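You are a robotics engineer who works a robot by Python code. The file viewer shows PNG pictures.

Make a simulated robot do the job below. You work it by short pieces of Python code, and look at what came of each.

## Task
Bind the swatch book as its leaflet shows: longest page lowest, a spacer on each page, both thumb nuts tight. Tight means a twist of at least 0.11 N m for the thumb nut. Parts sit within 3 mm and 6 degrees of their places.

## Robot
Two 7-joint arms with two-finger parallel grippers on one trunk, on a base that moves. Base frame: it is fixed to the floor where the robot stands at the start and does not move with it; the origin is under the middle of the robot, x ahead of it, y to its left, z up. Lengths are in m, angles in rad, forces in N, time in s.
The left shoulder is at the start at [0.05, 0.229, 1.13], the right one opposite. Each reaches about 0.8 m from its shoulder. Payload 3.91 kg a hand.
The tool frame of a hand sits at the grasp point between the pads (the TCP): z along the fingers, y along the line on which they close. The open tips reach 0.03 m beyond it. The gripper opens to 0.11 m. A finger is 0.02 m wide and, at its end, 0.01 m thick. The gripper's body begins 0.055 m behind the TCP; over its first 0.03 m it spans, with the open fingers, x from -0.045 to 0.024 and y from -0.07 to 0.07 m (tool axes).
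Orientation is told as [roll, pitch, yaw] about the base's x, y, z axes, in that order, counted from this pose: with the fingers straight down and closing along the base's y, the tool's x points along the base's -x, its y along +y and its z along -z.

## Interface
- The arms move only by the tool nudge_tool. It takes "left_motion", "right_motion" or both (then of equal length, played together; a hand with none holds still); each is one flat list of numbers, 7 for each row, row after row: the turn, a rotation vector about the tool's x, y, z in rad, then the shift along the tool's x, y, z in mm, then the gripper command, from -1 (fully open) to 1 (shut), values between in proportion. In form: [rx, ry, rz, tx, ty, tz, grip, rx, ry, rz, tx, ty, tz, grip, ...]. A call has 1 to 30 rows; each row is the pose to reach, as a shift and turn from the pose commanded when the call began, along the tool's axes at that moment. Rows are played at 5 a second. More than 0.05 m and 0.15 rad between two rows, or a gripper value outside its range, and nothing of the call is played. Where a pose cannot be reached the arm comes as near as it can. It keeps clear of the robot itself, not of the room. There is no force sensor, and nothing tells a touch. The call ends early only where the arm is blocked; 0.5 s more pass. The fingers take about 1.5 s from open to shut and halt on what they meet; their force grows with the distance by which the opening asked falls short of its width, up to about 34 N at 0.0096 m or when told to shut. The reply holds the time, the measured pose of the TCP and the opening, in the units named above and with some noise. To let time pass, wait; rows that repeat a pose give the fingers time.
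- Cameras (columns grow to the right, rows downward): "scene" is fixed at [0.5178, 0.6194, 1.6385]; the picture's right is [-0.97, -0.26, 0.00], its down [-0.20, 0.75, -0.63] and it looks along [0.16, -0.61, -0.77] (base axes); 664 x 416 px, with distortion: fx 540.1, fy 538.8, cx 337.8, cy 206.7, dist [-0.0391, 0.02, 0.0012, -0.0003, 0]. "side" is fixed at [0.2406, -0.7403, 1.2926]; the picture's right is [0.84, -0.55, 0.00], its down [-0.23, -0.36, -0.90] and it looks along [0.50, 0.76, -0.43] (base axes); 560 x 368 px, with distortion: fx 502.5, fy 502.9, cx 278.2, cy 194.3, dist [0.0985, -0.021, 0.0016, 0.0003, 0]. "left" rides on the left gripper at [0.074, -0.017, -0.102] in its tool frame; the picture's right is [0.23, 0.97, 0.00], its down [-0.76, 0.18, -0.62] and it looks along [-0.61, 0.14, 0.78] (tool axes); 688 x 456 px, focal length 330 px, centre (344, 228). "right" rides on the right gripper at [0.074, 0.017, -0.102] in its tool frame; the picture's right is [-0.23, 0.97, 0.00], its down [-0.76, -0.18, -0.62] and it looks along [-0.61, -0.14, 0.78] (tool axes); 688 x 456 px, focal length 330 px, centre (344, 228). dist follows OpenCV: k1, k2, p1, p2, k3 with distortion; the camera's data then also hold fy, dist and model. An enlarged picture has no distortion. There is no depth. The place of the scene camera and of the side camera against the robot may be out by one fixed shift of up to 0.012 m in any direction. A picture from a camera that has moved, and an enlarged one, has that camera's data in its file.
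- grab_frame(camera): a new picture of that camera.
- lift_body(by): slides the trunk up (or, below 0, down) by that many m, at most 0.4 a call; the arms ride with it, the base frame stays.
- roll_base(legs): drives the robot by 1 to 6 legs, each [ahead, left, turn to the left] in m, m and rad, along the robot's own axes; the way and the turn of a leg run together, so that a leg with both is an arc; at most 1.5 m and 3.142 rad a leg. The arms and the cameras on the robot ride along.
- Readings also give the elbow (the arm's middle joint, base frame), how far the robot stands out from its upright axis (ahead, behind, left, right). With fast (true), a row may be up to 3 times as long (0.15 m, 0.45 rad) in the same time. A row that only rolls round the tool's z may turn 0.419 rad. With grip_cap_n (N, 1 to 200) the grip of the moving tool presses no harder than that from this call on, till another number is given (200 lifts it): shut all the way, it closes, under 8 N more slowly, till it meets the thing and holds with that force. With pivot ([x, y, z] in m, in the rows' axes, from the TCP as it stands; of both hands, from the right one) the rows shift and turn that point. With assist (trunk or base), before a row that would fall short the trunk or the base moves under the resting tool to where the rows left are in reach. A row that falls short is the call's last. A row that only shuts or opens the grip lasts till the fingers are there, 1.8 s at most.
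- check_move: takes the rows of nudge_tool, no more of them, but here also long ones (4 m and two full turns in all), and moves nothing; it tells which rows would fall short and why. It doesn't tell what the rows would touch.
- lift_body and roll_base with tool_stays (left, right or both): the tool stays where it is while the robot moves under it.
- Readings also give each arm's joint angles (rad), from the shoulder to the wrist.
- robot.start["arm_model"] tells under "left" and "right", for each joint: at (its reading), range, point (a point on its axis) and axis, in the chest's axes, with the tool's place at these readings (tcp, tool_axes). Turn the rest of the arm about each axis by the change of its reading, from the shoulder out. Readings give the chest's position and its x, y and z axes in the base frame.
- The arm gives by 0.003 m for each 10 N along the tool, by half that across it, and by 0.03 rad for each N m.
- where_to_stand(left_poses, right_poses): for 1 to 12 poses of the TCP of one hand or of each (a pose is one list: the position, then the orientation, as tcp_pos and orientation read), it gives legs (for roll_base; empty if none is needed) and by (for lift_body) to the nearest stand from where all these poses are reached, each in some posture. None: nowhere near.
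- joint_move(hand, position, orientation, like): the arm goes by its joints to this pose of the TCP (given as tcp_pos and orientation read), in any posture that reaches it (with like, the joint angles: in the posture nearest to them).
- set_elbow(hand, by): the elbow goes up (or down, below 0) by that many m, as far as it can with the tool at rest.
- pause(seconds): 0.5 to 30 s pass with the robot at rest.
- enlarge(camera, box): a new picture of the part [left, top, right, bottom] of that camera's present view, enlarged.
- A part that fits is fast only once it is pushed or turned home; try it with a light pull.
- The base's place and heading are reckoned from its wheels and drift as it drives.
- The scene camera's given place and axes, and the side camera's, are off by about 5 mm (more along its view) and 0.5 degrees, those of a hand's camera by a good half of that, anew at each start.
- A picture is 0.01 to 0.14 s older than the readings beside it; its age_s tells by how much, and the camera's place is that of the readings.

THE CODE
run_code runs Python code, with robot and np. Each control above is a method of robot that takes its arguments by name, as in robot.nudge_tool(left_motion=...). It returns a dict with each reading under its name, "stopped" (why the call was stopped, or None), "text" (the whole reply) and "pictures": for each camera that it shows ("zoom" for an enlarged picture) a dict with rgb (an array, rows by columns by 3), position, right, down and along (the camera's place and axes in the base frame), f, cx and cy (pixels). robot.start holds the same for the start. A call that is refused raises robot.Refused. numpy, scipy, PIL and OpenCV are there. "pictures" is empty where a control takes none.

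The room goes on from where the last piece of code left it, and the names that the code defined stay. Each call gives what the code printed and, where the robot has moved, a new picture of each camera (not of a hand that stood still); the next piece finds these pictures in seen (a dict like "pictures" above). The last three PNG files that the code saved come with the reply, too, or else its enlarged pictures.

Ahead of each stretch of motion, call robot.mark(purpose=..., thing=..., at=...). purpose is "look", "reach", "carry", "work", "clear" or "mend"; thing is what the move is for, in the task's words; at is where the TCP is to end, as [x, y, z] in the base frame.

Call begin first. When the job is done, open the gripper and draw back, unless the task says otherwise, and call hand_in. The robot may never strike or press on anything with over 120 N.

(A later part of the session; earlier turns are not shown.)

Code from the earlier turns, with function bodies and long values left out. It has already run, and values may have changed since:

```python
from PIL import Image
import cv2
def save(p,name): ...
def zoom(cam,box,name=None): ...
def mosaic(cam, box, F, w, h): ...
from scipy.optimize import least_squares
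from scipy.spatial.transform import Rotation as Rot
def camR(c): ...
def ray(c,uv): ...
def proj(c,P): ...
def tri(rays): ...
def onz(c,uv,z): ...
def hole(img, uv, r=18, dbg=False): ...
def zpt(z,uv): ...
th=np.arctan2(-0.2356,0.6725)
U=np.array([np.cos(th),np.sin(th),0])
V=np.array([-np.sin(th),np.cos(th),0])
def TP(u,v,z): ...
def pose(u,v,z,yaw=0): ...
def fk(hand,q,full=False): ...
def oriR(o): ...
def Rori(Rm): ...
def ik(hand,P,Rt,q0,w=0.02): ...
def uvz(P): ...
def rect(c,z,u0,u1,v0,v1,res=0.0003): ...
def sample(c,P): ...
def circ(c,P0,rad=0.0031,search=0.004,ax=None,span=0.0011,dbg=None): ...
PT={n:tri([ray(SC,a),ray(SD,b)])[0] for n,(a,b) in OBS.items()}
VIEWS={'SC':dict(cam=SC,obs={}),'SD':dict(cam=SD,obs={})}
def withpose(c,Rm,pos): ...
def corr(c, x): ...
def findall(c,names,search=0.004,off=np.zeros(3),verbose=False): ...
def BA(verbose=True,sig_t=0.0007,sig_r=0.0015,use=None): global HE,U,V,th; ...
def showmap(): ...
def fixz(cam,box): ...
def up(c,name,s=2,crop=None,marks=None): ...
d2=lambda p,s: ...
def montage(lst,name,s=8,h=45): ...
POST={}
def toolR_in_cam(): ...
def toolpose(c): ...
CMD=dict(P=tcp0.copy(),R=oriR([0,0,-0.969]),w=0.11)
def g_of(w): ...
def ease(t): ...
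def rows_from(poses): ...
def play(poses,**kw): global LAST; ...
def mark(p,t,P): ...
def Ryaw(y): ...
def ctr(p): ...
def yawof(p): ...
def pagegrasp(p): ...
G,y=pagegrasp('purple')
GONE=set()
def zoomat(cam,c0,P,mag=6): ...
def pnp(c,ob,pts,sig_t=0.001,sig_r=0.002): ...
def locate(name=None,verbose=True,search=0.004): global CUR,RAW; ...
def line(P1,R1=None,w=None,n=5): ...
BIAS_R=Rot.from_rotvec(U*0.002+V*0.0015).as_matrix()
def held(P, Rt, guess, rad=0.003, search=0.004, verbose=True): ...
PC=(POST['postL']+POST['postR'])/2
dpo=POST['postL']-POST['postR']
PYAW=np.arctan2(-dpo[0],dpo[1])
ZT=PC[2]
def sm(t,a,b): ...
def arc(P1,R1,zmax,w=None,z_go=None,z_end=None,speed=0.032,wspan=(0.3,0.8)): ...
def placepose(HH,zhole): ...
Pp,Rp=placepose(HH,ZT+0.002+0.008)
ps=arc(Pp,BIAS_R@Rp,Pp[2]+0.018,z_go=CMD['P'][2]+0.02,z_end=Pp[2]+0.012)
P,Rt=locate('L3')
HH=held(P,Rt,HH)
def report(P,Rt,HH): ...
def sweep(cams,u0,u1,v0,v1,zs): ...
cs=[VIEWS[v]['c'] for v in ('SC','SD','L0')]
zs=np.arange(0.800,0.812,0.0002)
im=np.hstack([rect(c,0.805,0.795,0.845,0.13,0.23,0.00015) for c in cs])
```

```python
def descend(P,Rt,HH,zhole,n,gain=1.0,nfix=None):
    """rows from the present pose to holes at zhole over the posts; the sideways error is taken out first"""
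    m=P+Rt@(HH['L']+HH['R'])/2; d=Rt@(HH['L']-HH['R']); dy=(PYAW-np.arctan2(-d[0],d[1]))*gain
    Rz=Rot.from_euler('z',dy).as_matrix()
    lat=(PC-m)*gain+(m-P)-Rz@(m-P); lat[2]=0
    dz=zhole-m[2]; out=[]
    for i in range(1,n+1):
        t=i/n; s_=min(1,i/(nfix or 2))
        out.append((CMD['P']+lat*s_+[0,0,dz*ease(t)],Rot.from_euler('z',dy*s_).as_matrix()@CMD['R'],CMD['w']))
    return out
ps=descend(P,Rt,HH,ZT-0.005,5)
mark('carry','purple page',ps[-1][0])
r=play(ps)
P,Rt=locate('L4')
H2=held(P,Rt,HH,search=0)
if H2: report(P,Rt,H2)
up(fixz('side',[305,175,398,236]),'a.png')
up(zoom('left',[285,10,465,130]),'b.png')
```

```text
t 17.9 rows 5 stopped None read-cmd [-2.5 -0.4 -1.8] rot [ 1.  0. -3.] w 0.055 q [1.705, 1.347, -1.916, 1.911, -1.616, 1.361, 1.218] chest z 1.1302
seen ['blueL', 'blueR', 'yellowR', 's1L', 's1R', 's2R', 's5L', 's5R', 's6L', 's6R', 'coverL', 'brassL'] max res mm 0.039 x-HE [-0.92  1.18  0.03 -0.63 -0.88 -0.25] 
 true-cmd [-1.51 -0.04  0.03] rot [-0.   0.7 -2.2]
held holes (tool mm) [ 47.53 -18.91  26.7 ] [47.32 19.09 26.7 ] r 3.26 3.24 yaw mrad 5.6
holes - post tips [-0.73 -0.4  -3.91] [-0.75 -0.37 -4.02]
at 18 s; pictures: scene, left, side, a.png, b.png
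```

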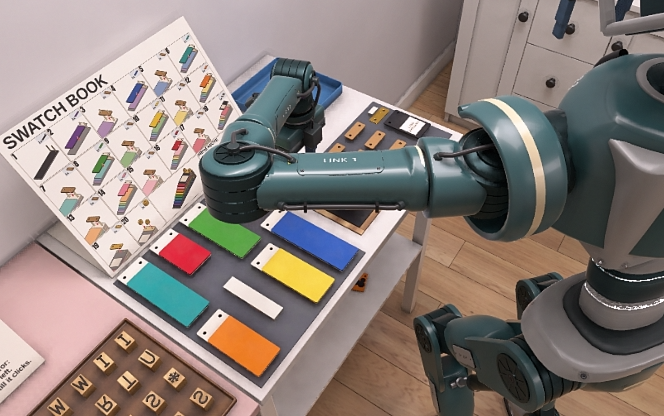

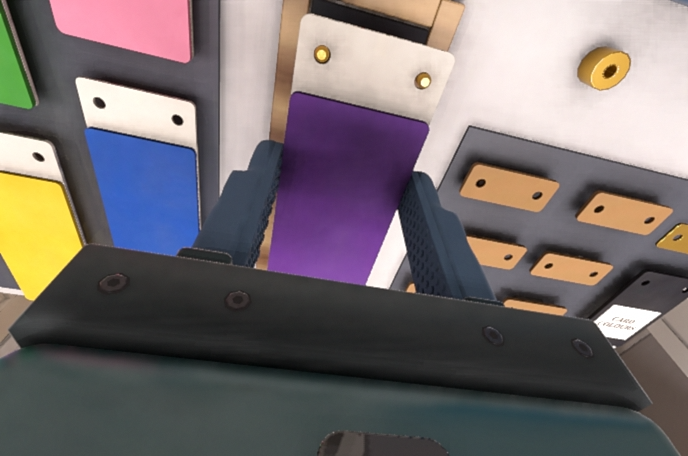

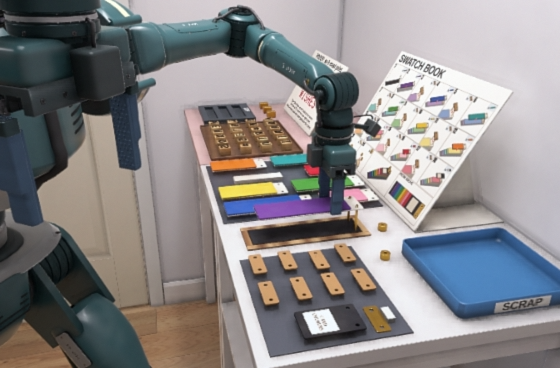

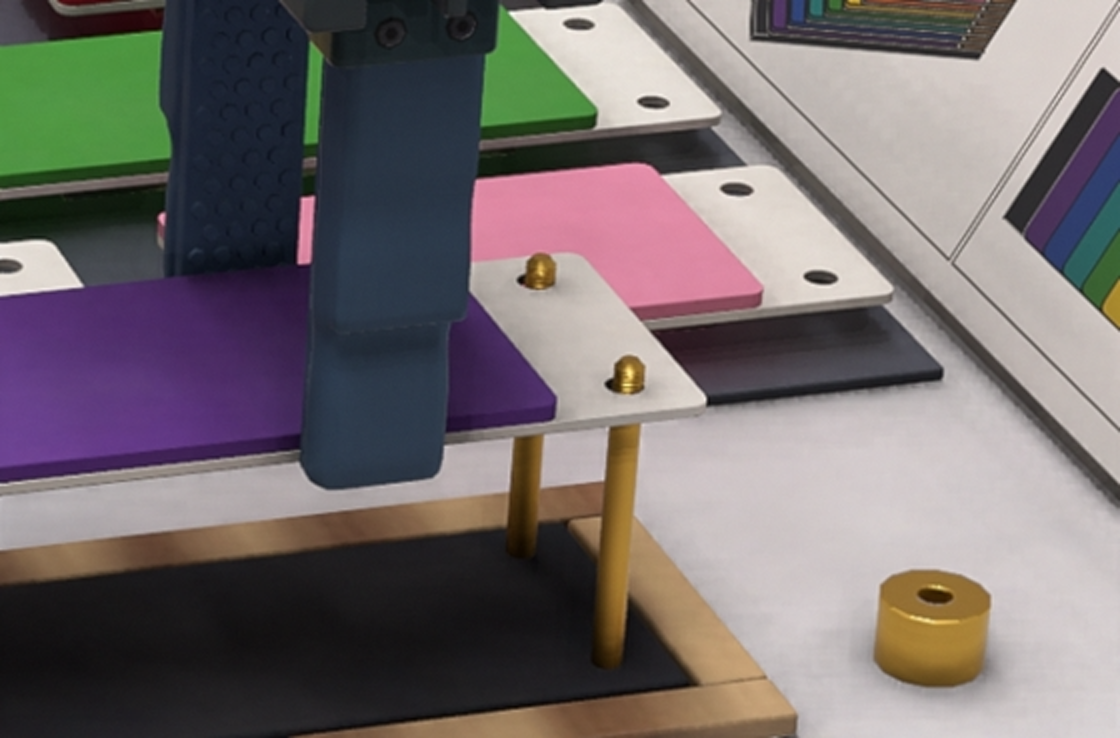

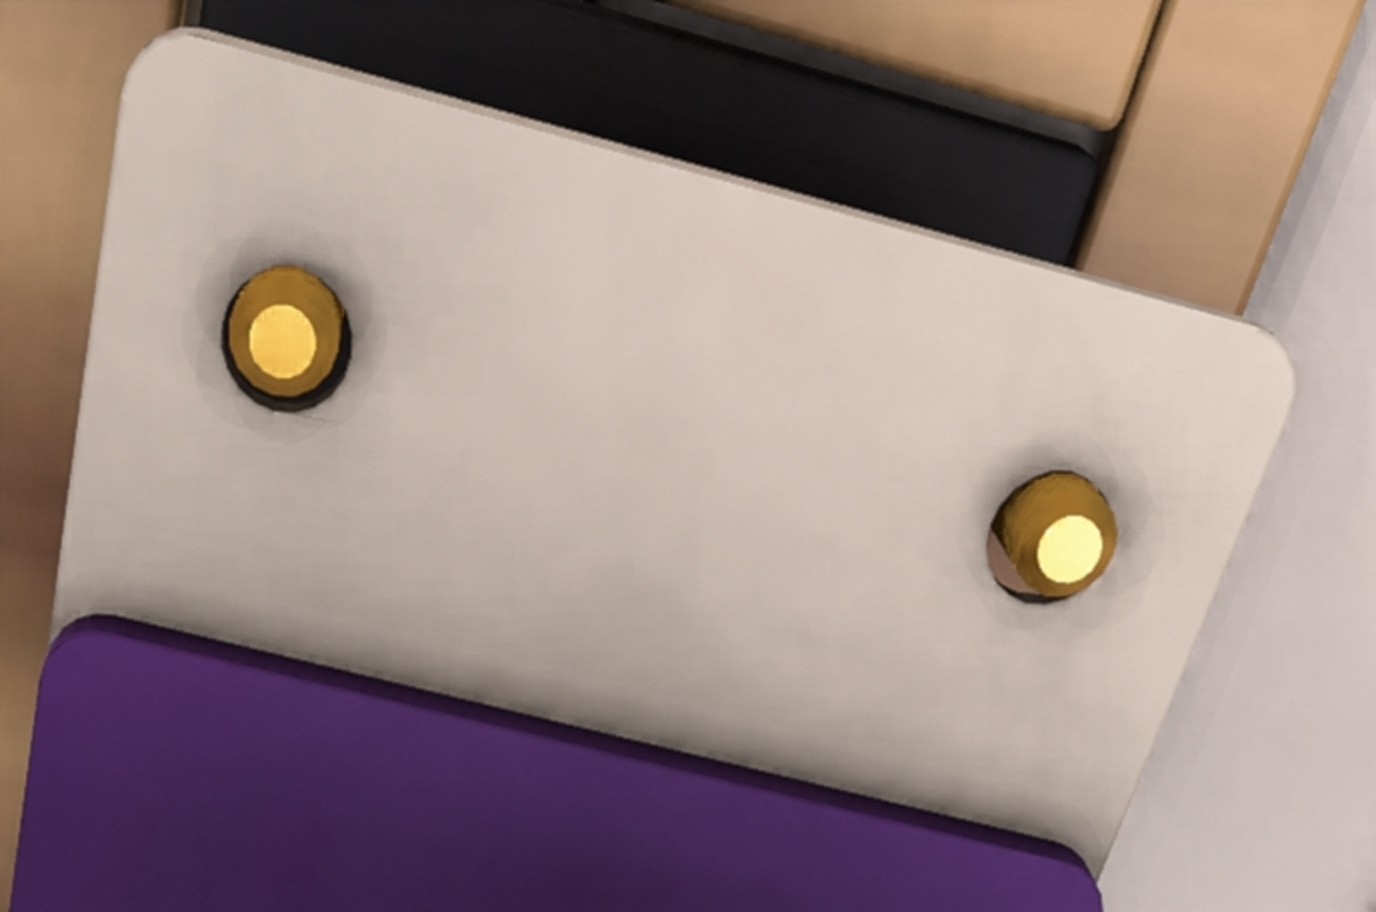

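```python
ps=descend(P,Rt,HH,0.8088,8)
ps=[(p_+TP(0.0002,0,0),R_,w_) for p_,R_,w_ in ps]
print(uvz(ps[-1][0]-CMD['P'])*1000)
mark('carry','purple page',ps[-1][0])
r=play(ps)
P,Rt=locate('L5')
report(P,Rt,HH)
up(fixz('side',[305,185,398,246]),'a.png')
up(zoom('left',[285,10,465,130]),'b.png')
```

```text
[  1.1432   0.2878 -45.925 ]
t 20.0 rows 8 stopped None read-cmd [-2.   1.4 -0.5] rot [1. 0. 3.] w 0.055 q [1.602, 1.311, -1.951, 1.861, -1.667, 1.237, 1.227] chest z 1.1302
seen ['blueL', 'blueR', 's1L', 's1R', 's5L'] max res mm 0.027 x-HE [ 0.14  2.56 -1.08  0.05 -0.66 -0.15] 
 true-cmd [-0.37  0.43 -0.36] rot [0.3 1.3 3.4]
holes - post tips [  1.22   0.74 -50.76] [  1.43   0.77 -50.88]
at 20 s; pictures: scene, left, side, a.png, b.png
```

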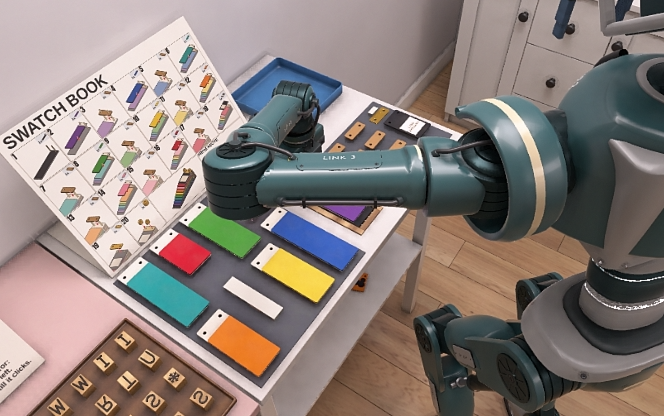

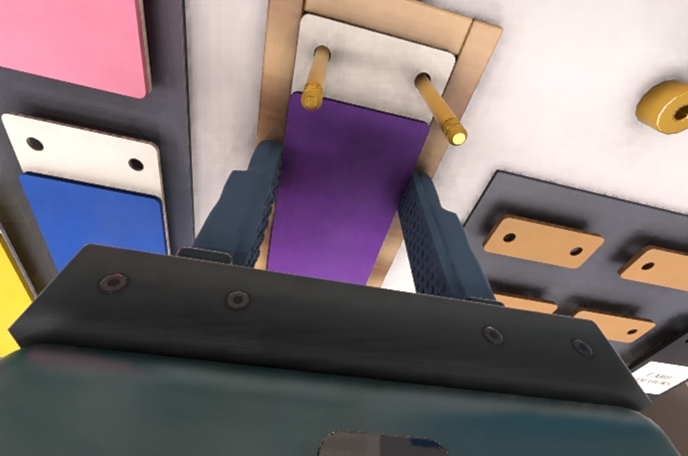

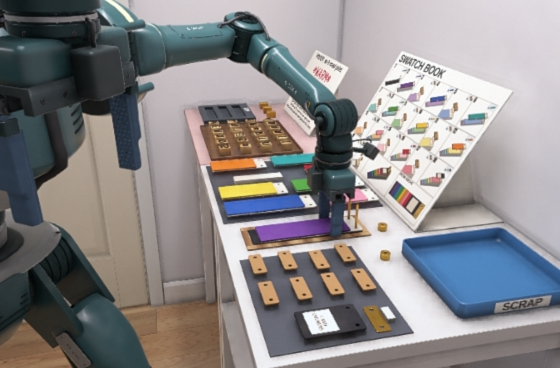

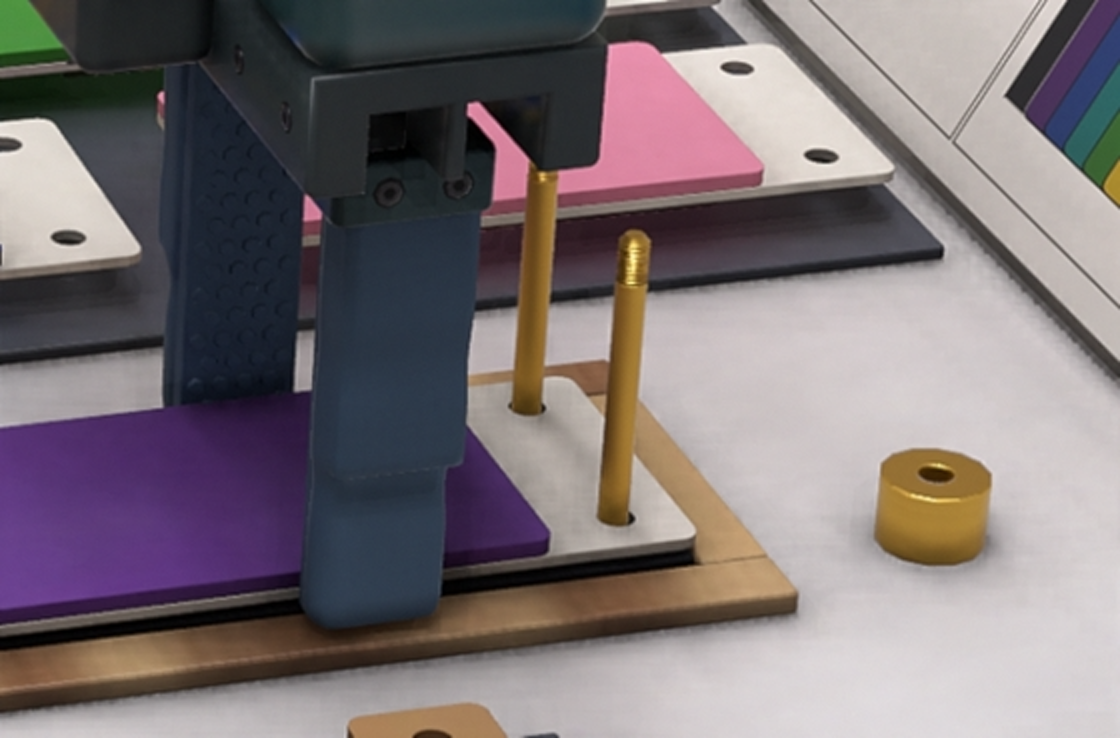

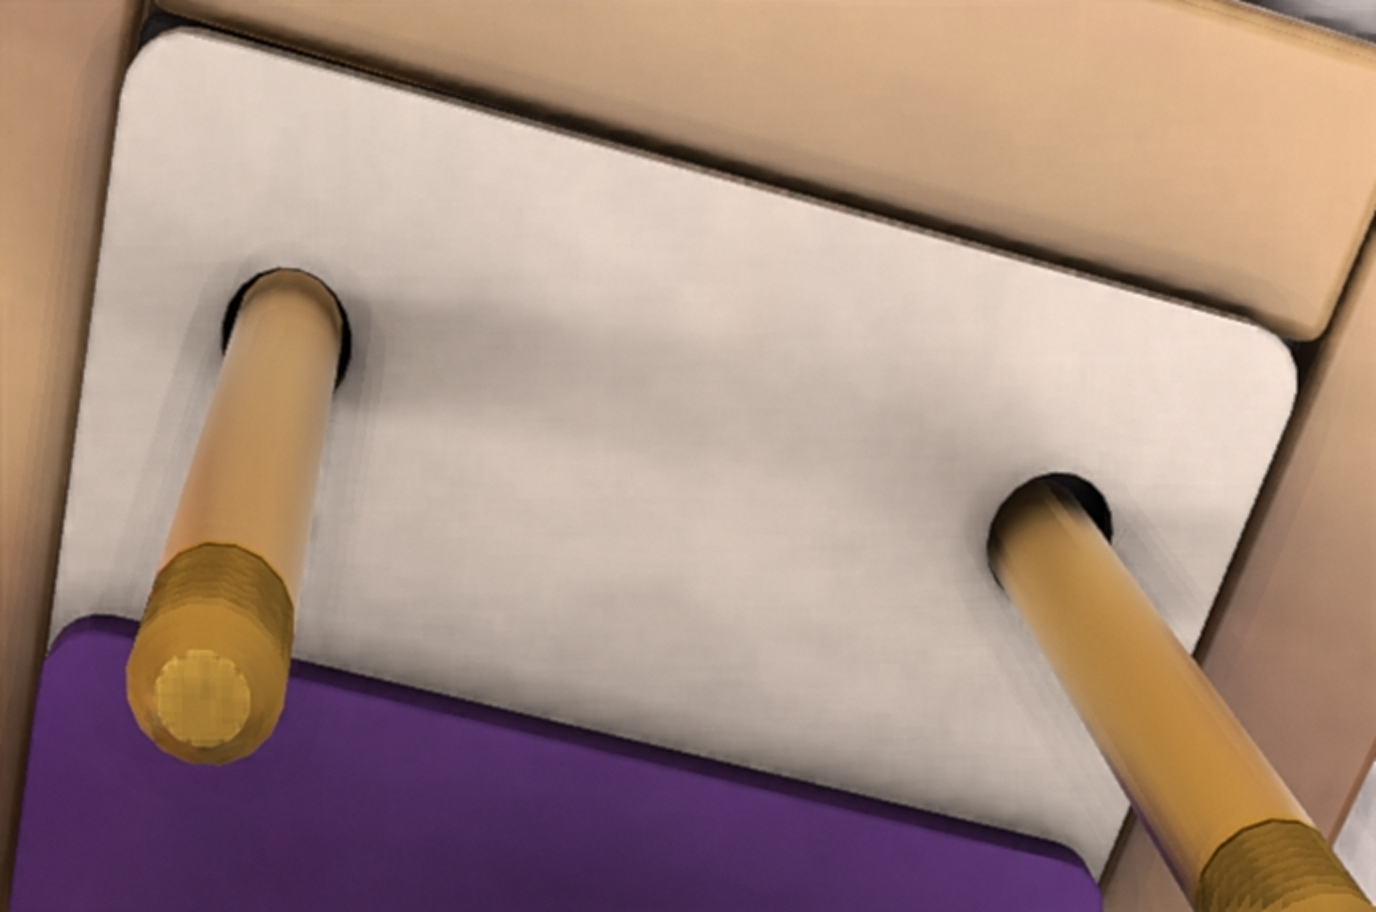

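```python
XP=np.mean([VIEWS[v]['x'] for v in ('L1','L2','L3','L4','L5')],0)
def pnp(c,ob,pts,sig_t=0.0005,sig_r=0.0009):
    ns=list(ob); X=np.array([pts[n] for n in ns]).reshape(-1,3); uv=np.array([ob[n] for n in ns]).reshape(-1,2)
    sg=np.array([2.5 if ('nut' in n or 'brass' in n) else 1 for n in ns])
    def f(x):
        cc=corr(c,x); d=np.linalg.norm(X-cc['position'],axis=1)
        return np.r_[((proj(cc,X)-uv)/(0.00005*sg*c['f']/d)[:,None]).ravel(),(x[:3]-XP[:3])/sig_r,(x[3:]-XP[3:])/sig_t]
    s=least_squares(f,XP.copy(),x_scale=0.001,loss='soft_l1',f_scale=2)
    return s.x,s.fun[:-6].reshape(-1,2)*0.05*sg[:,None],None
def posttips(update=True,name=None):
    global PC,PYAW
    new={}; ims=[]
    for s_ in 'LR':
        Q=POST['post'+s_]; z=corr(zoomat('left',CUR,Q),CUR['x'])
        best=None
        for du in (-0.0007,0,0.0007):
            for dv in (-0.0007,0,0.0007):
                h=circ(z,Q+TP(du,dv,0),rad=0.0015,search=0,span=0.0007)
                if h and abs(h['r']-1.5)<0.15 and (best is None or h['inl']-h['rms']>best['inl']-best['rms']): best=h
        if best and best['inl']>0.6: new[s_]=best['P']; print('tip',s_,(uvz(best['P'])*1000).round(2),'r',round(best['r'],2),round(best['inl'],2))
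        uv=proj(z,best['P'] if best else Q); im=z['rgb'].copy(); cv2.circle(im,tuple(int(t) for t in uv),3,(255,0,0),-1); ims.append(im)
    if name: Image.fromarray(np.hstack(ims)).save(name)
    if update and new:
        sh=np.mean([new[s_]-POST['post'+s_] for s_ in new],0)
        if np.linalg.norm(sh)<0.002:
            for s_ in 'LR': POST['post'+s_]=POST['post'+s_]+sh
            PC=(POST['postL']+POST['postR'])/2
    return new
mark('clear','purple page',CMD['P'])
r=play([(CMD['P'],CMD['R'],0.066)])
P,Rt=locate('L6')
posttips(name='b.png'); print(uvz(PC)*1000)
up(fixz('side',[305,185,398,246]),'a.png')
```

```text
t 20.5 rows 1 stopped None read-cmd [-2.2  1.3 -0.5] rot [1. 0. 3.] w 0.0662 q [1.602, 1.311, -1.95, 1.862, -1.667, 1.237, 1.229] chest z 1.1302
seen ['blueL', 'blueR', 's1L', 's1R', 's5L'] max res mm 0.018 x-HE [-0.13  2.5  -0.74  0.11 -0.85 -0.19] 
 true-cmd [-0.45  0.32 -0.46] rot [-0.1  1.   2.9]
tip R [815.57 161.01 859.23] r 1.63 0.76
[815.5497 180.0286 859.2089]
at 21 s; pictures: scene, left, side, b.png, a.png
```

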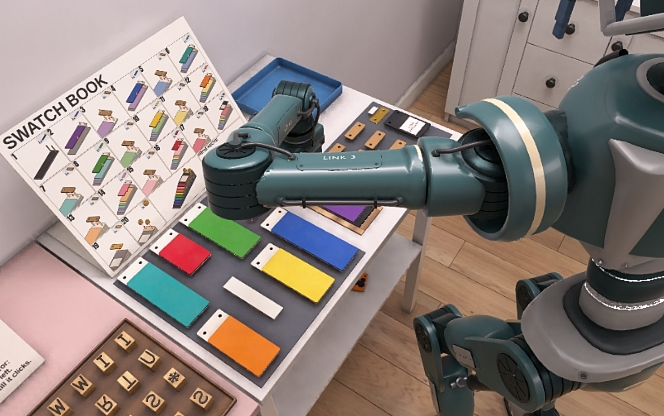

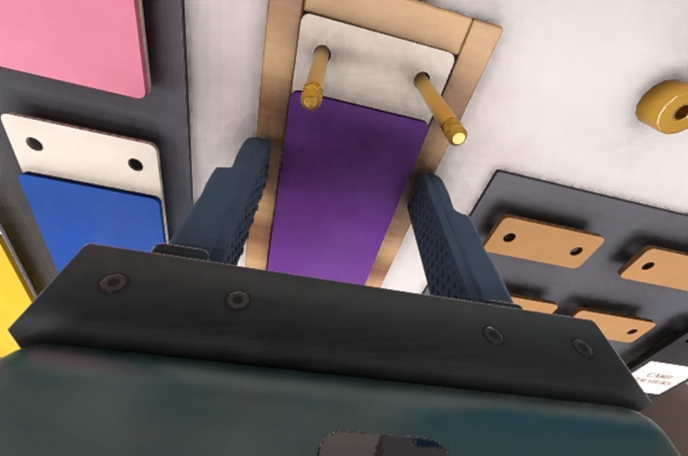

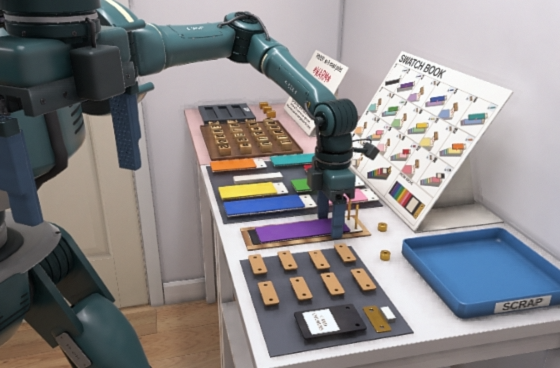

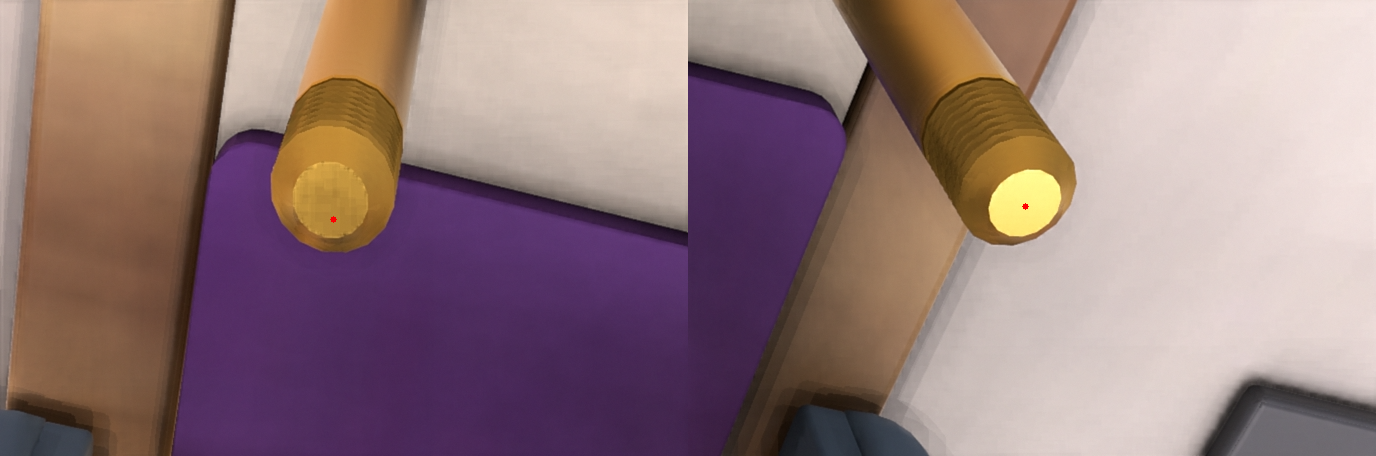

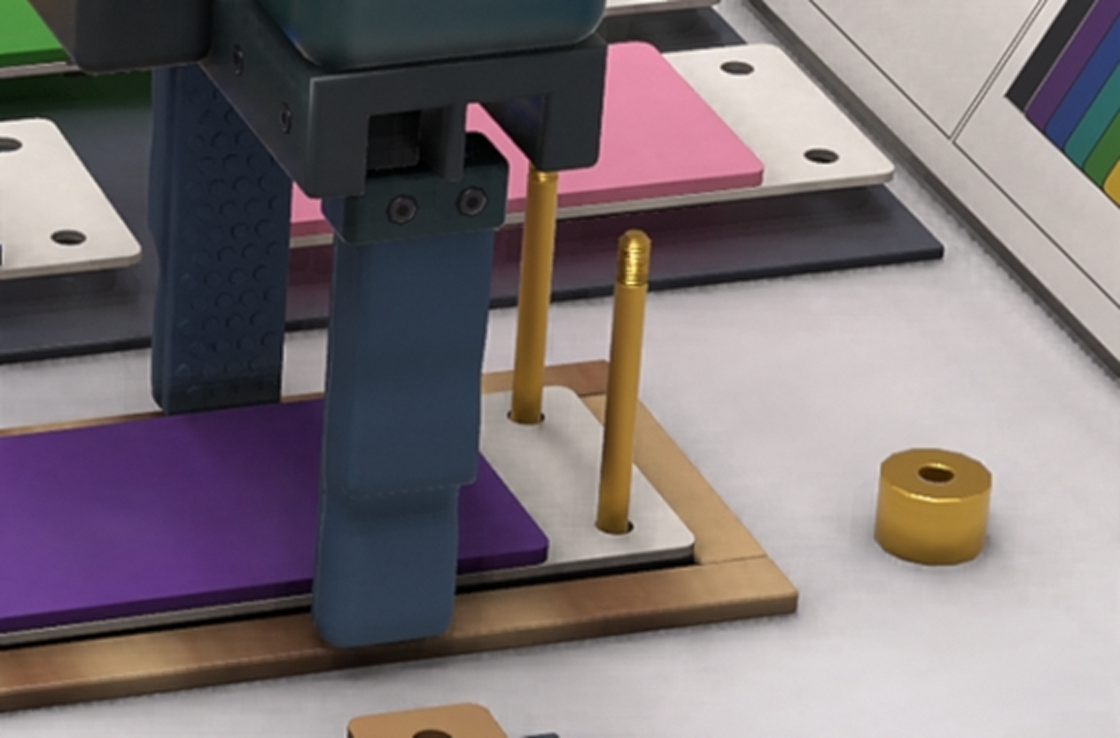

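```python
def hough(c,P0,rad,search=0.002,res=0.00004,sat=2.0):
    n=int((search+rad+0.0005)/res); g=np.arange(-n,n+1)*res
    im,ok=sample(c,P0+g[:,None,None]*U+g[None,:,None]*V); im=cv2.GaussianBlur(im,(0,0),1.3)
    gu,gv=np.gradient(im,axis=(0,1)); m=int(search/res); acc=np.zeros((2*m+1,2*m+1),np.float32); an=np.linspace(0,2*np.pi,90,endpoint=False)
    for a in an:
        ca,sa=np.cos(a),np.sin(a); rr=np.linalg.norm(gu*ca+gv*sa,axis=2); tt=np.linalg.norm(-gu*sa+gv*ca,axis=2)
        e=np.maximum(rr-1.5*tt,0); e=e/(e+sat)
        i,j=int(round(n+rad*ca/res)),int(round(n+rad*sa/res)); acc+=e[i-m:i+m+1,j-m:j+m+1]
    acc=cv2.GaussianBlur(acc/len(an),(0,0),1.0); i,j=np.unravel_index(acc.argmax(),acc.shape)
    return P0+(i-m)*res*U+(j-m)*res*V,float(acc.max())
def posttips(update=True,name=None,search=0.0018,thr=0.25):
    global PC,PYAW
    new={}; ims=[]; out=[]
    for s_ in 'LR':
        Q=POST['post'+s_]; z=corr(zoomat('left',CUR,Q),CUR['x'])
        Qn,sc_=hough(z,Q,0.0015,search); out.append('%s %s %.2f'%(s_,(uvz(Qn)*1000).round(2)[:2],sc_))
        if sc_>thr: new[s_]=Qn
        im=z['rgb'].copy()
        for a in np.linspace(0,2*np.pi,12,endpoint=False): cv2.circle(im,tuple(int(round(t)) for t in proj(z,Qn+0.0015*(np.cos(a)*U+np.sin(a)*V))),1,(255,0,0),-1)
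        ims.append(im)
    if name: Image.fromarray(np.hstack(ims)).save(name)
    if len(new)==2 and abs(np.linalg.norm(new['L']-new['R'])-0.038)>0.0005: print('tips disagree'); new={}
    if update and new:
        sh=np.mean([new[s_]-POST['post'+s_] for s_ in new],0)
        if len(new)==2: d=new['L']-new['R']; PYAW=0.5*PYAW+0.5*np.arctan2(-d[0],d[1])
        PC=PC+sh; e=np.array([-np.sin(PYAW),np.cos(PYAW),0])*0.019; POST['postL']=PC+e; POST['postR']=PC-e
    print('tips',out,'PC',(uvz(PC)*1000).round(2),'yaw mrad',round((PYAW-th)*1000,1))
    return new
posttips(name='b.png')
def spgrasp(p): return ctr(p)+[0,0,0.030-0.0048],yawof(p)+np.pi
G,y=spgrasp('s8'); G=G+TP(0.0007,0,0)
ps=arc(G,BIAS_R@Ryaw(y),0.885,z_go=CMD['P'][2]+0.018,z_end=G[2]+0.016)
ps.append((ps[-1][0],ps[-1][1],0.047))
print(robot.check_move(left_motion=rows_from(ps))['text'])
mark('reach','spacer',G)
r=play(ps); GONE.add('s8')
P,Rt=locate('L7')
HH=held(P,Rt,{s_:Rt.T@(PT['s8'+s_]-P) for s_ in 'LR'})
for s_ in 'LR': print('moved',(uvz(P+Rt@HH[s_]-PT['s8'+s_])*1000).round(2))
up(zoom('left',[240,90,450,230]),'a.png',1.5)
```

```text
tips ['L [815.69 199.04] 0.63', 'R [815.73 161.13] 0.93'] PC [815.71 180.09 859.21] yaw mrad 1.0
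every row is in reach
t 24.0 rows 13 stopped None read-cmd [-3.3  1.8 -0. ] rot [ 0. -3. -6.] w 0.055 q [1.555, 0.705, -1.909, 2.037, -1.742, 1.271, 2.005] chest z 1.1326
seen ['s4L', 's4R', 's7L', 's7R'] max res mm 0.024 x-HE [ 0.07  1.89  0.14  0.49 -0.81 -1.21] 
 true-cmd [-1.09  0.58  0.11] rot [ 0.1 -0.9 -4.1]
held holes (tool mm) [  0.46 -19.02  25.12] [ 0.46 18.98 25.12] r 3.06 3.07 yaw mrad 0.2
moved [0.14 0.65 0.24]
moved [-0.02  0.66  0.15]
at 24 s; pictures: scene, left, side, b.png, a.png
```

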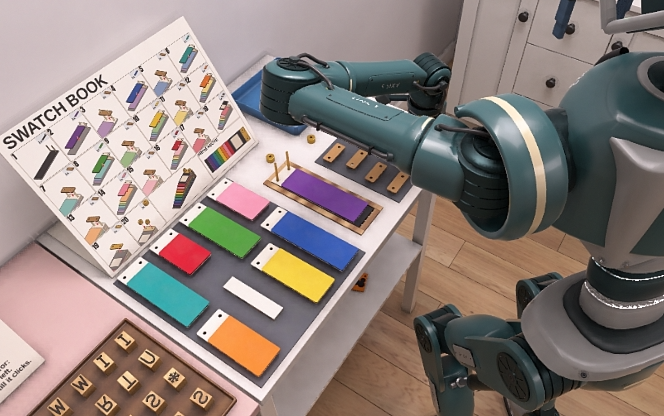

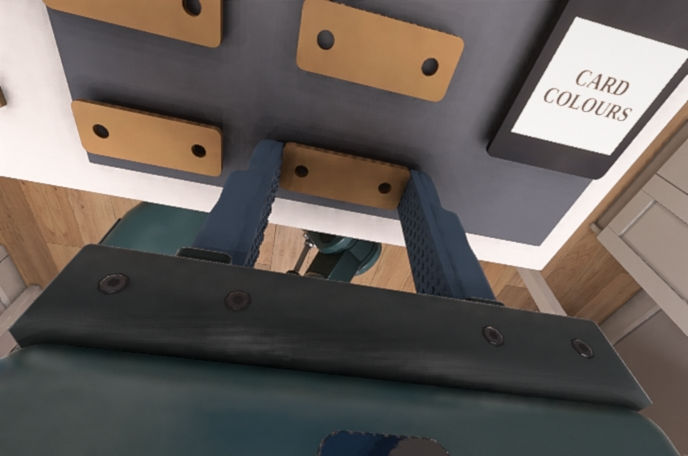

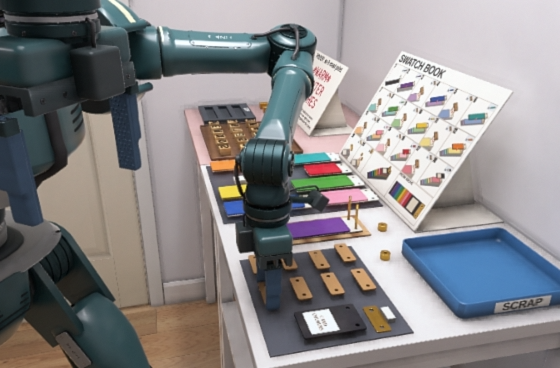

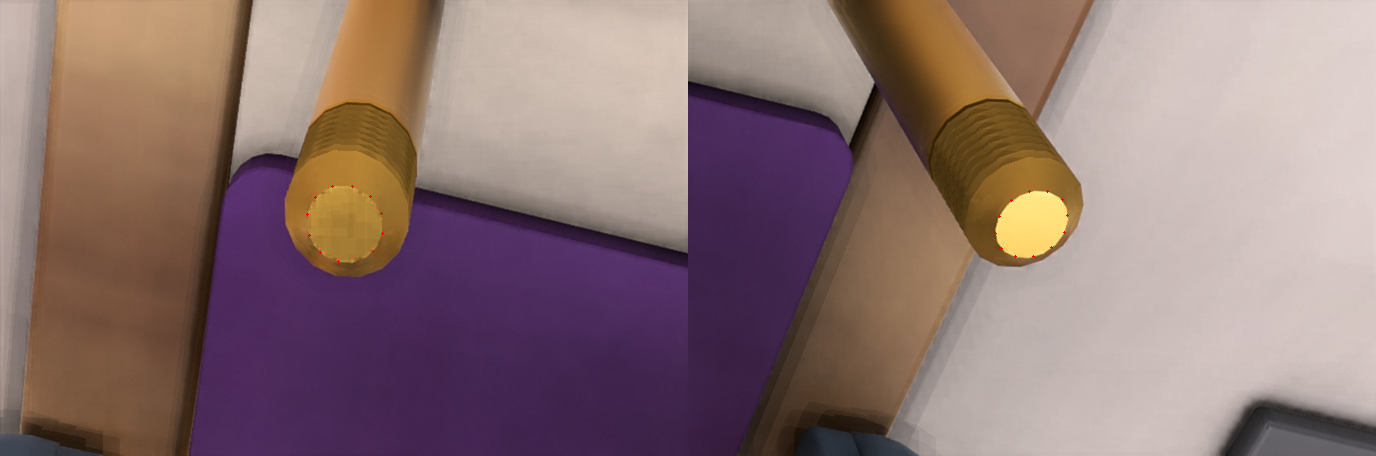

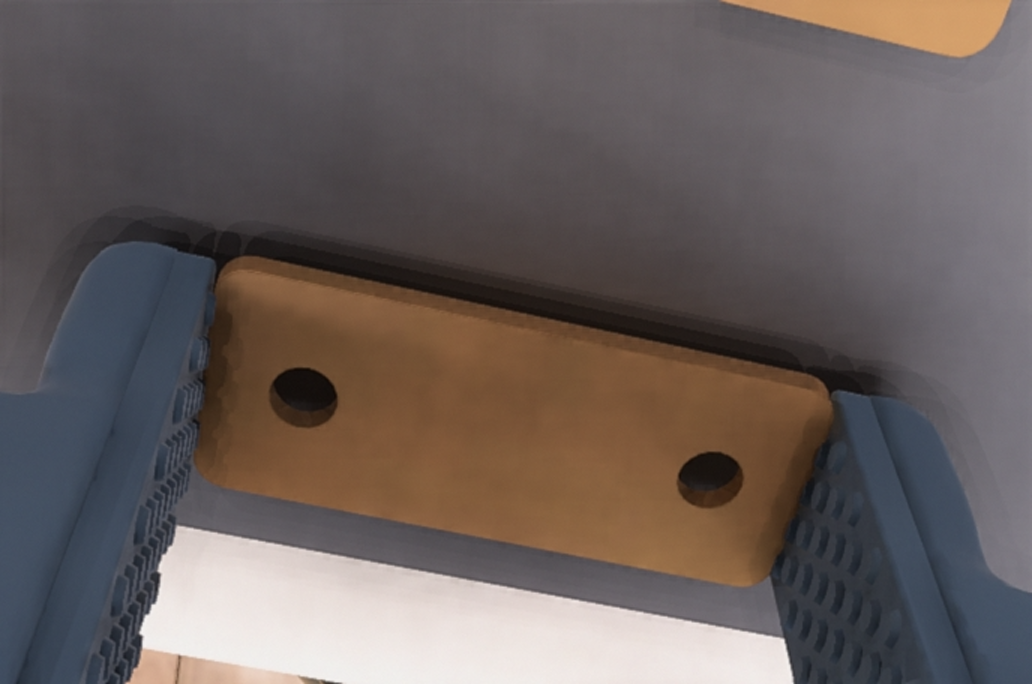

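```python
BIAS_P=TP(0.0008,-0.0003,0.0002)
def carry(name,thick,gap=0.004,view=None):
    global HH,P,Rt
    Pp,Rp=placepose(HH,ZT+thick+gap); Pp=Pp+BIAS_P
    ps=arc(Pp,BIAS_R@Rp,Pp[2]+0.018,z_go=CMD['P'][2]+0.018,z_end=Pp[2]+0.012)
    mark('carry',name,Pp); play(ps)
    P,Rt=locate(view)
    H2=held(P,Rt,HH,search=0.002)
    if H2 is not None:
        dd=max(np.linalg.norm(H2[s_]-HH[s_]) for s_ in 'LR')
        if dd>0.0007: print('!! held holes changed by',round(dd*1000,2)); HH=H2
    return report(P,Rt,HH)
carry('spacer',0.003,view='L8')
z=corr(zoom('left',[250,100,440,226]),CUR['x'])
up(z,'b.png',2,marks=[proj(z,POST['post'+s_]-[0,0,dz]) for s_ in 'LR' for dz in (0,0.0522)])
up(fixz('side',[305,175,398,236]),'a.png')
```

```text
t 27.2 rows 14 stopped None read-cmd [-0.5 -0.8  0.1] rot [ 0. -3. -6.] w 0.055 q [1.709, 1.279, -1.887, 1.71, -1.56, 1.384, 1.07] chest z 1.1283
seen ['blueL', 'blueR', 'yellowL', 'yellowR', 's1R', 's5L', 's5R', 's6L', 's6R', 'coverL', 'coverR', 'brassL', 'brassR'] max res mm 0.077 x-HE [-0.48  1.13 -0.56 -0.11 -0.78  0.28] 
 true-cmd [-0.16 -0.62  0.38] rot [ 0.1 -1.8 -4.3]
held holes (tool mm) [  0.5  -19.02  25.09] [ 0.5  18.98 25.09] r 3.08 3.09 yaw mrad -0.1
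holes - post tips [ 0.73 -0.87  7.62] [ 0.56 -0.87  7.54]
at 27 s; pictures: scene, left, side, b.png, a.png
```

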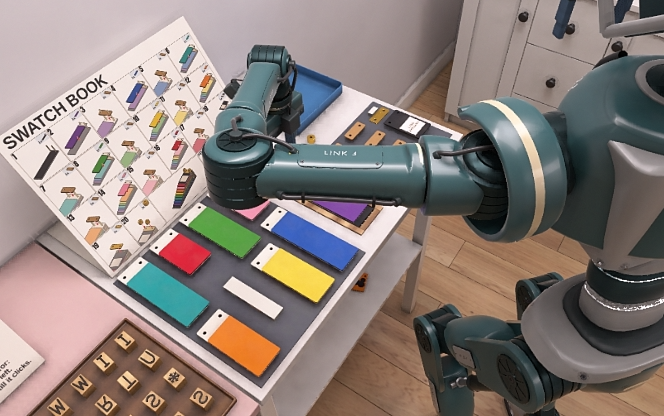

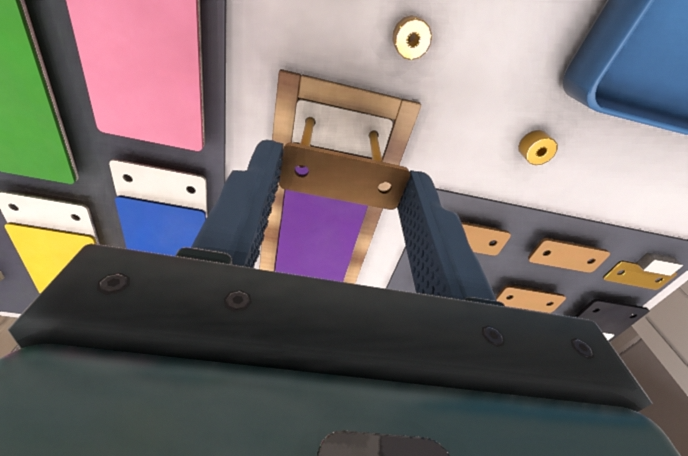

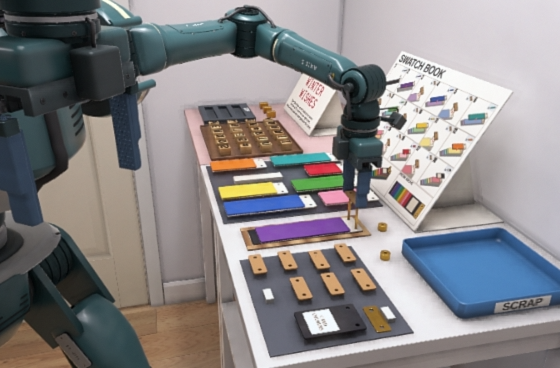

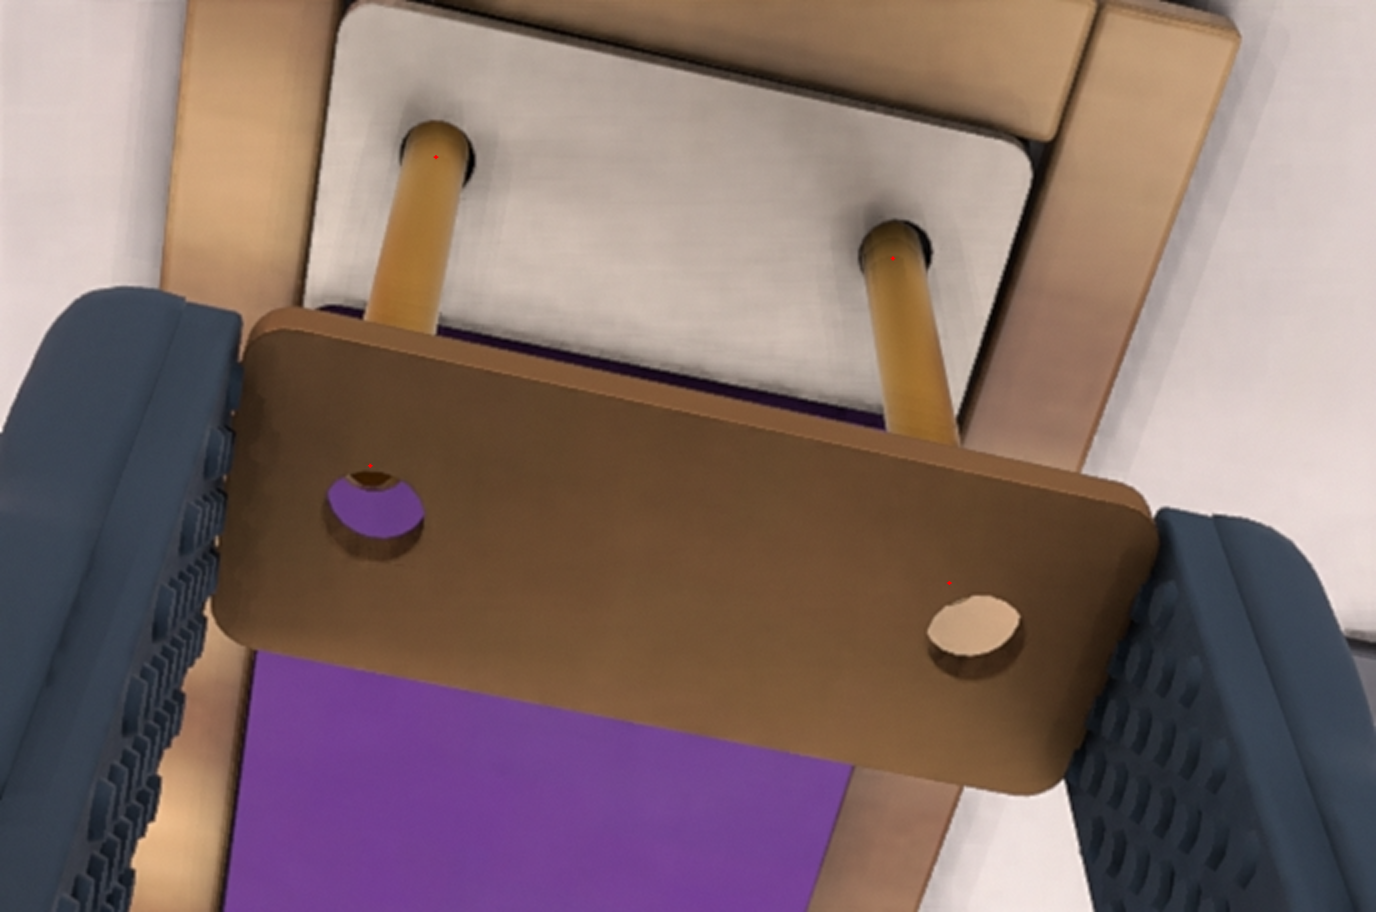

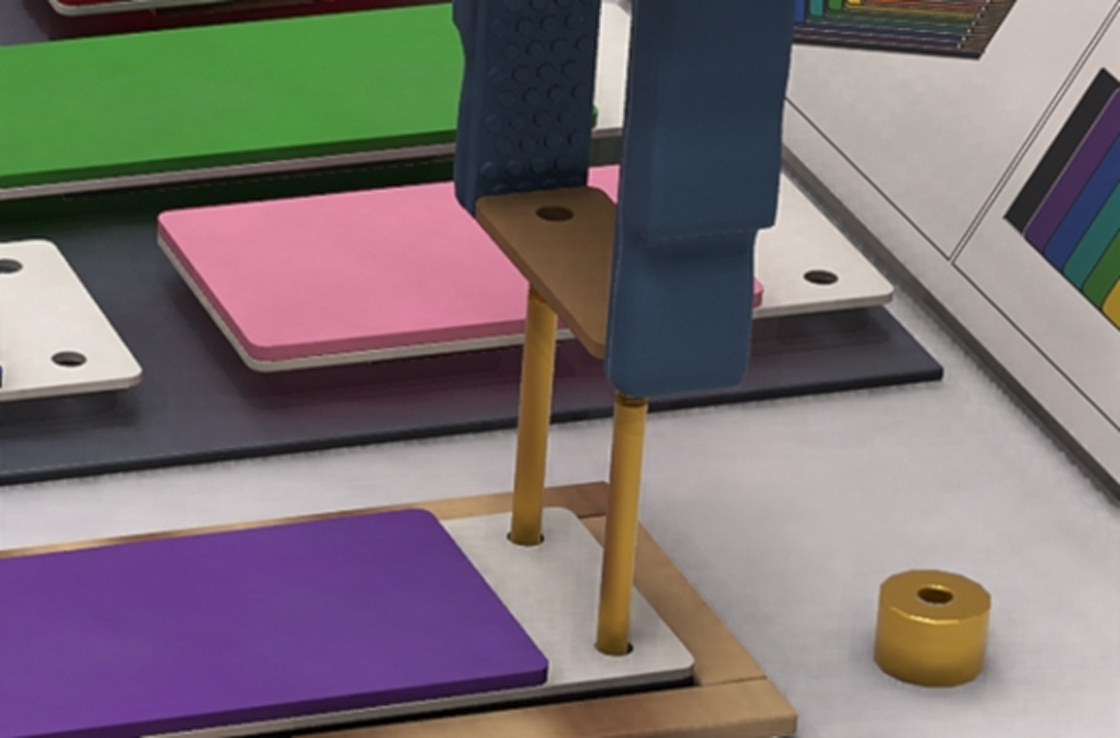

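```python
ps=descend(P,Rt,HH,ZT-0.005,5)
mark('carry','spacer',ps[-1][0]); r=play(ps)
P,Rt=locate()
report(P,Rt,HH)
posttips(name='a.png',update=False)
up(zoom('left',[250,100,440,226]),'b.png',1.5)
```

```text
t 28.5 rows 5 stopped None read-cmd [-1.4  0.6  0.5] rot [ 2. -3.  0.] w 0.055 q [1.684, 1.279, -1.895, 1.71, -1.571, 1.356, 1.08] chest z 1.1283
seen ['blueL', 'blueR', 'yellowR', 's1R', 's5L', 's5R', 'brassL', 'brassR'] max res mm 0.079 x-HE [-1.05  2.04  1.49 -0.05 -0.81  0.17] 
 true-cmd [-0.73  0.13  0.8 ] rot [ 0.5 -2.1 -0.1]
holes - post tips [-0.64  0.76 -4.53] [-0.48  0.76 -4.63]
tips ['L [815.61 199.05] 0.89', 'R [815.65 161.05] 0.94'] PC [815.71 180.09 859.21] yaw mrad 1.0
at 29 s; pictures: scene, left, side, a.png, b.png
```

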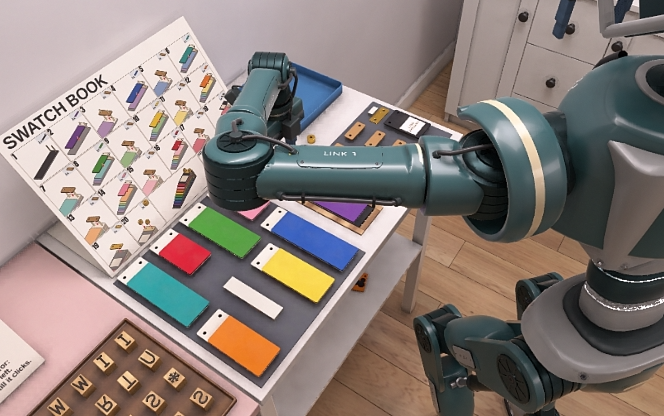

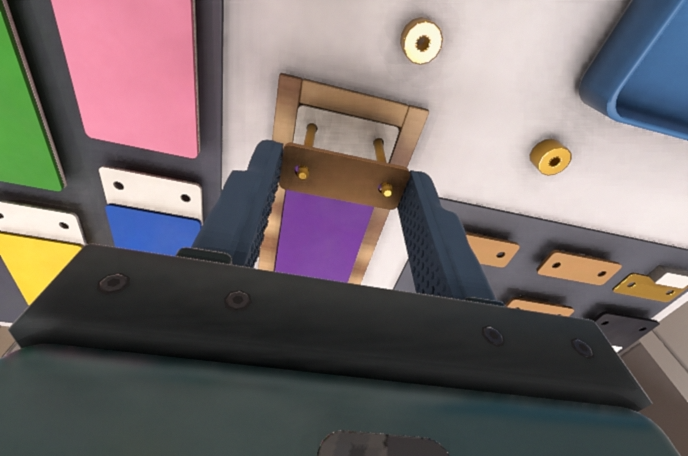

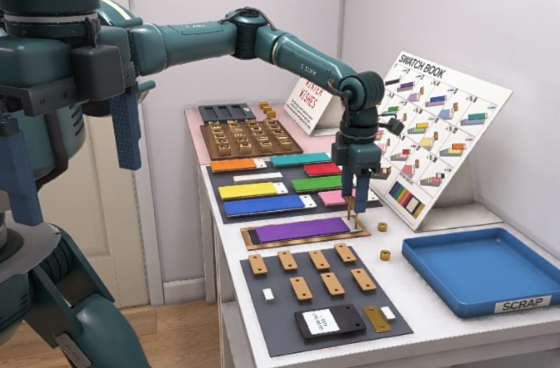

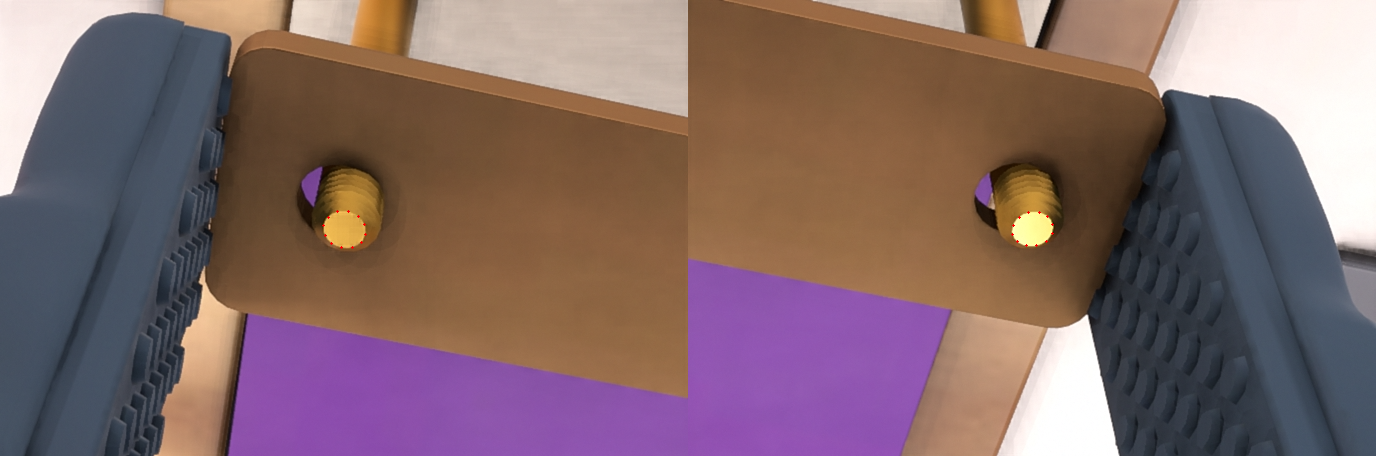

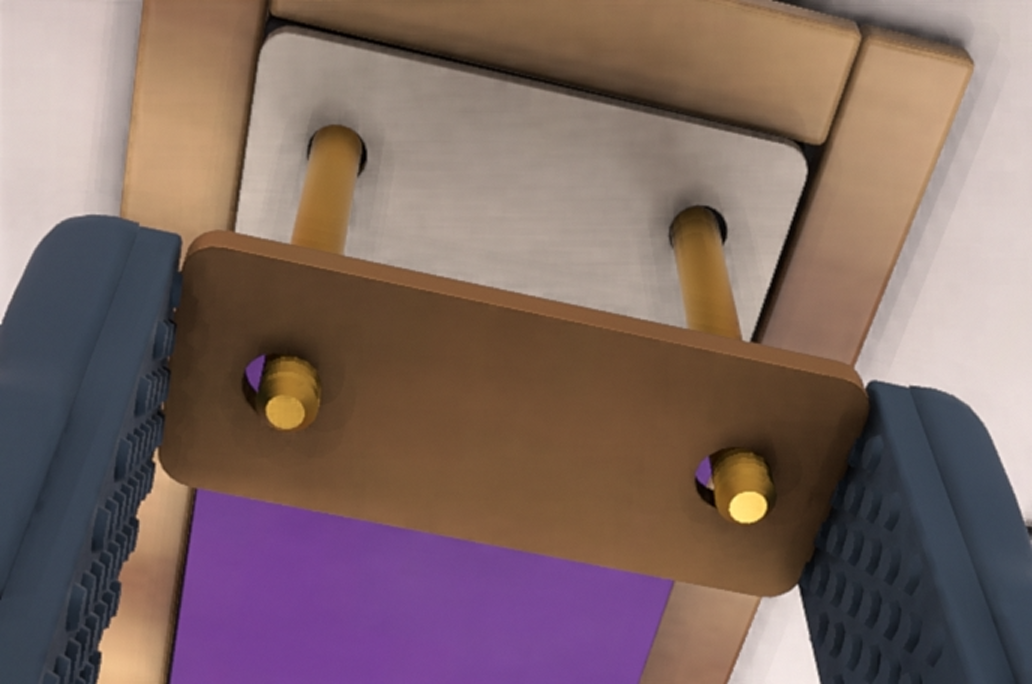

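```python
MEANE=np.array([-0.0009,0.0001,0.0001]); ERRS=[]
def descend(P,Rt,HH,zhole,n,k=0.35,nfix=2):
    e=uvz(P-CMD['P']); ef=(1-k)*MEANE+k*e; Pn=CMD['P']+TP(*ef)      # where the hand is expected to be on a plain descent
    m=Pn+Rt@(HH['L']+HH['R'])/2; d=Rt@(HH['L']-HH['R']); dy=(PYAW-np.arctan2(-d[0],d[1]))*0.6
    Rz=Rot.from_euler('z',dy).as_matrix()
    lat=(PC-m)+(m-Pn)-Rz@(m-Pn); lat[2]=0
    dz=zhole-m[2]; out=[]
    for i in range(1,n+1):
        t=i/n; s_=min(1,i/nfix)
        out.append((CMD['P']+lat*s_+[0,0,dz*ease(t)],Rot.from_euler('z',dy*s_).as_matrix()@CMD['R'],CMD['w']))
    print('sideways',(uvz(lat)*1000).round(2)[:2],'down',round(dz*1000,1))
    return out
ZSTACK=0.807   # top of the last page's tab
tipbelow=0.030-HH['L'][2]
ps=descend(P,Rt,HH,ZSTACK+0.0008+tipbelow,7)
mark('carry','spacer',ps[-1][0]); r=play(ps)
P,Rt=locate(); report(P,Rt,HH)
up(fixz('side',[305,185,398,246]),'a.png',1.5)
```

```text
sideways [ 0.67 -0.74] down -41.5
t 30.4 rows 7 stopped None read-cmd [-3.2  1.   0. ] rot [ 2. -3.  3.] w 0.055 q [1.59, 1.244, -1.93, 1.669, -1.602, 1.234, 1.082] chest z 1.1327
seen ['blueL', 'blueR', 's1R', 's5L'] max res mm 0.024 x-HE [ 0.29  2.21 -0.13  0.   -1.92 -0.32] 
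 true-cmd [-0.85  0.64 -0.  ] rot [ 0.8 -1.8  2.1]
holes - post tips [ -0.09   0.54 -46.82] [  0.05   0.54 -46.93]
at 30 s; pictures: scene, left, side, a.png
```

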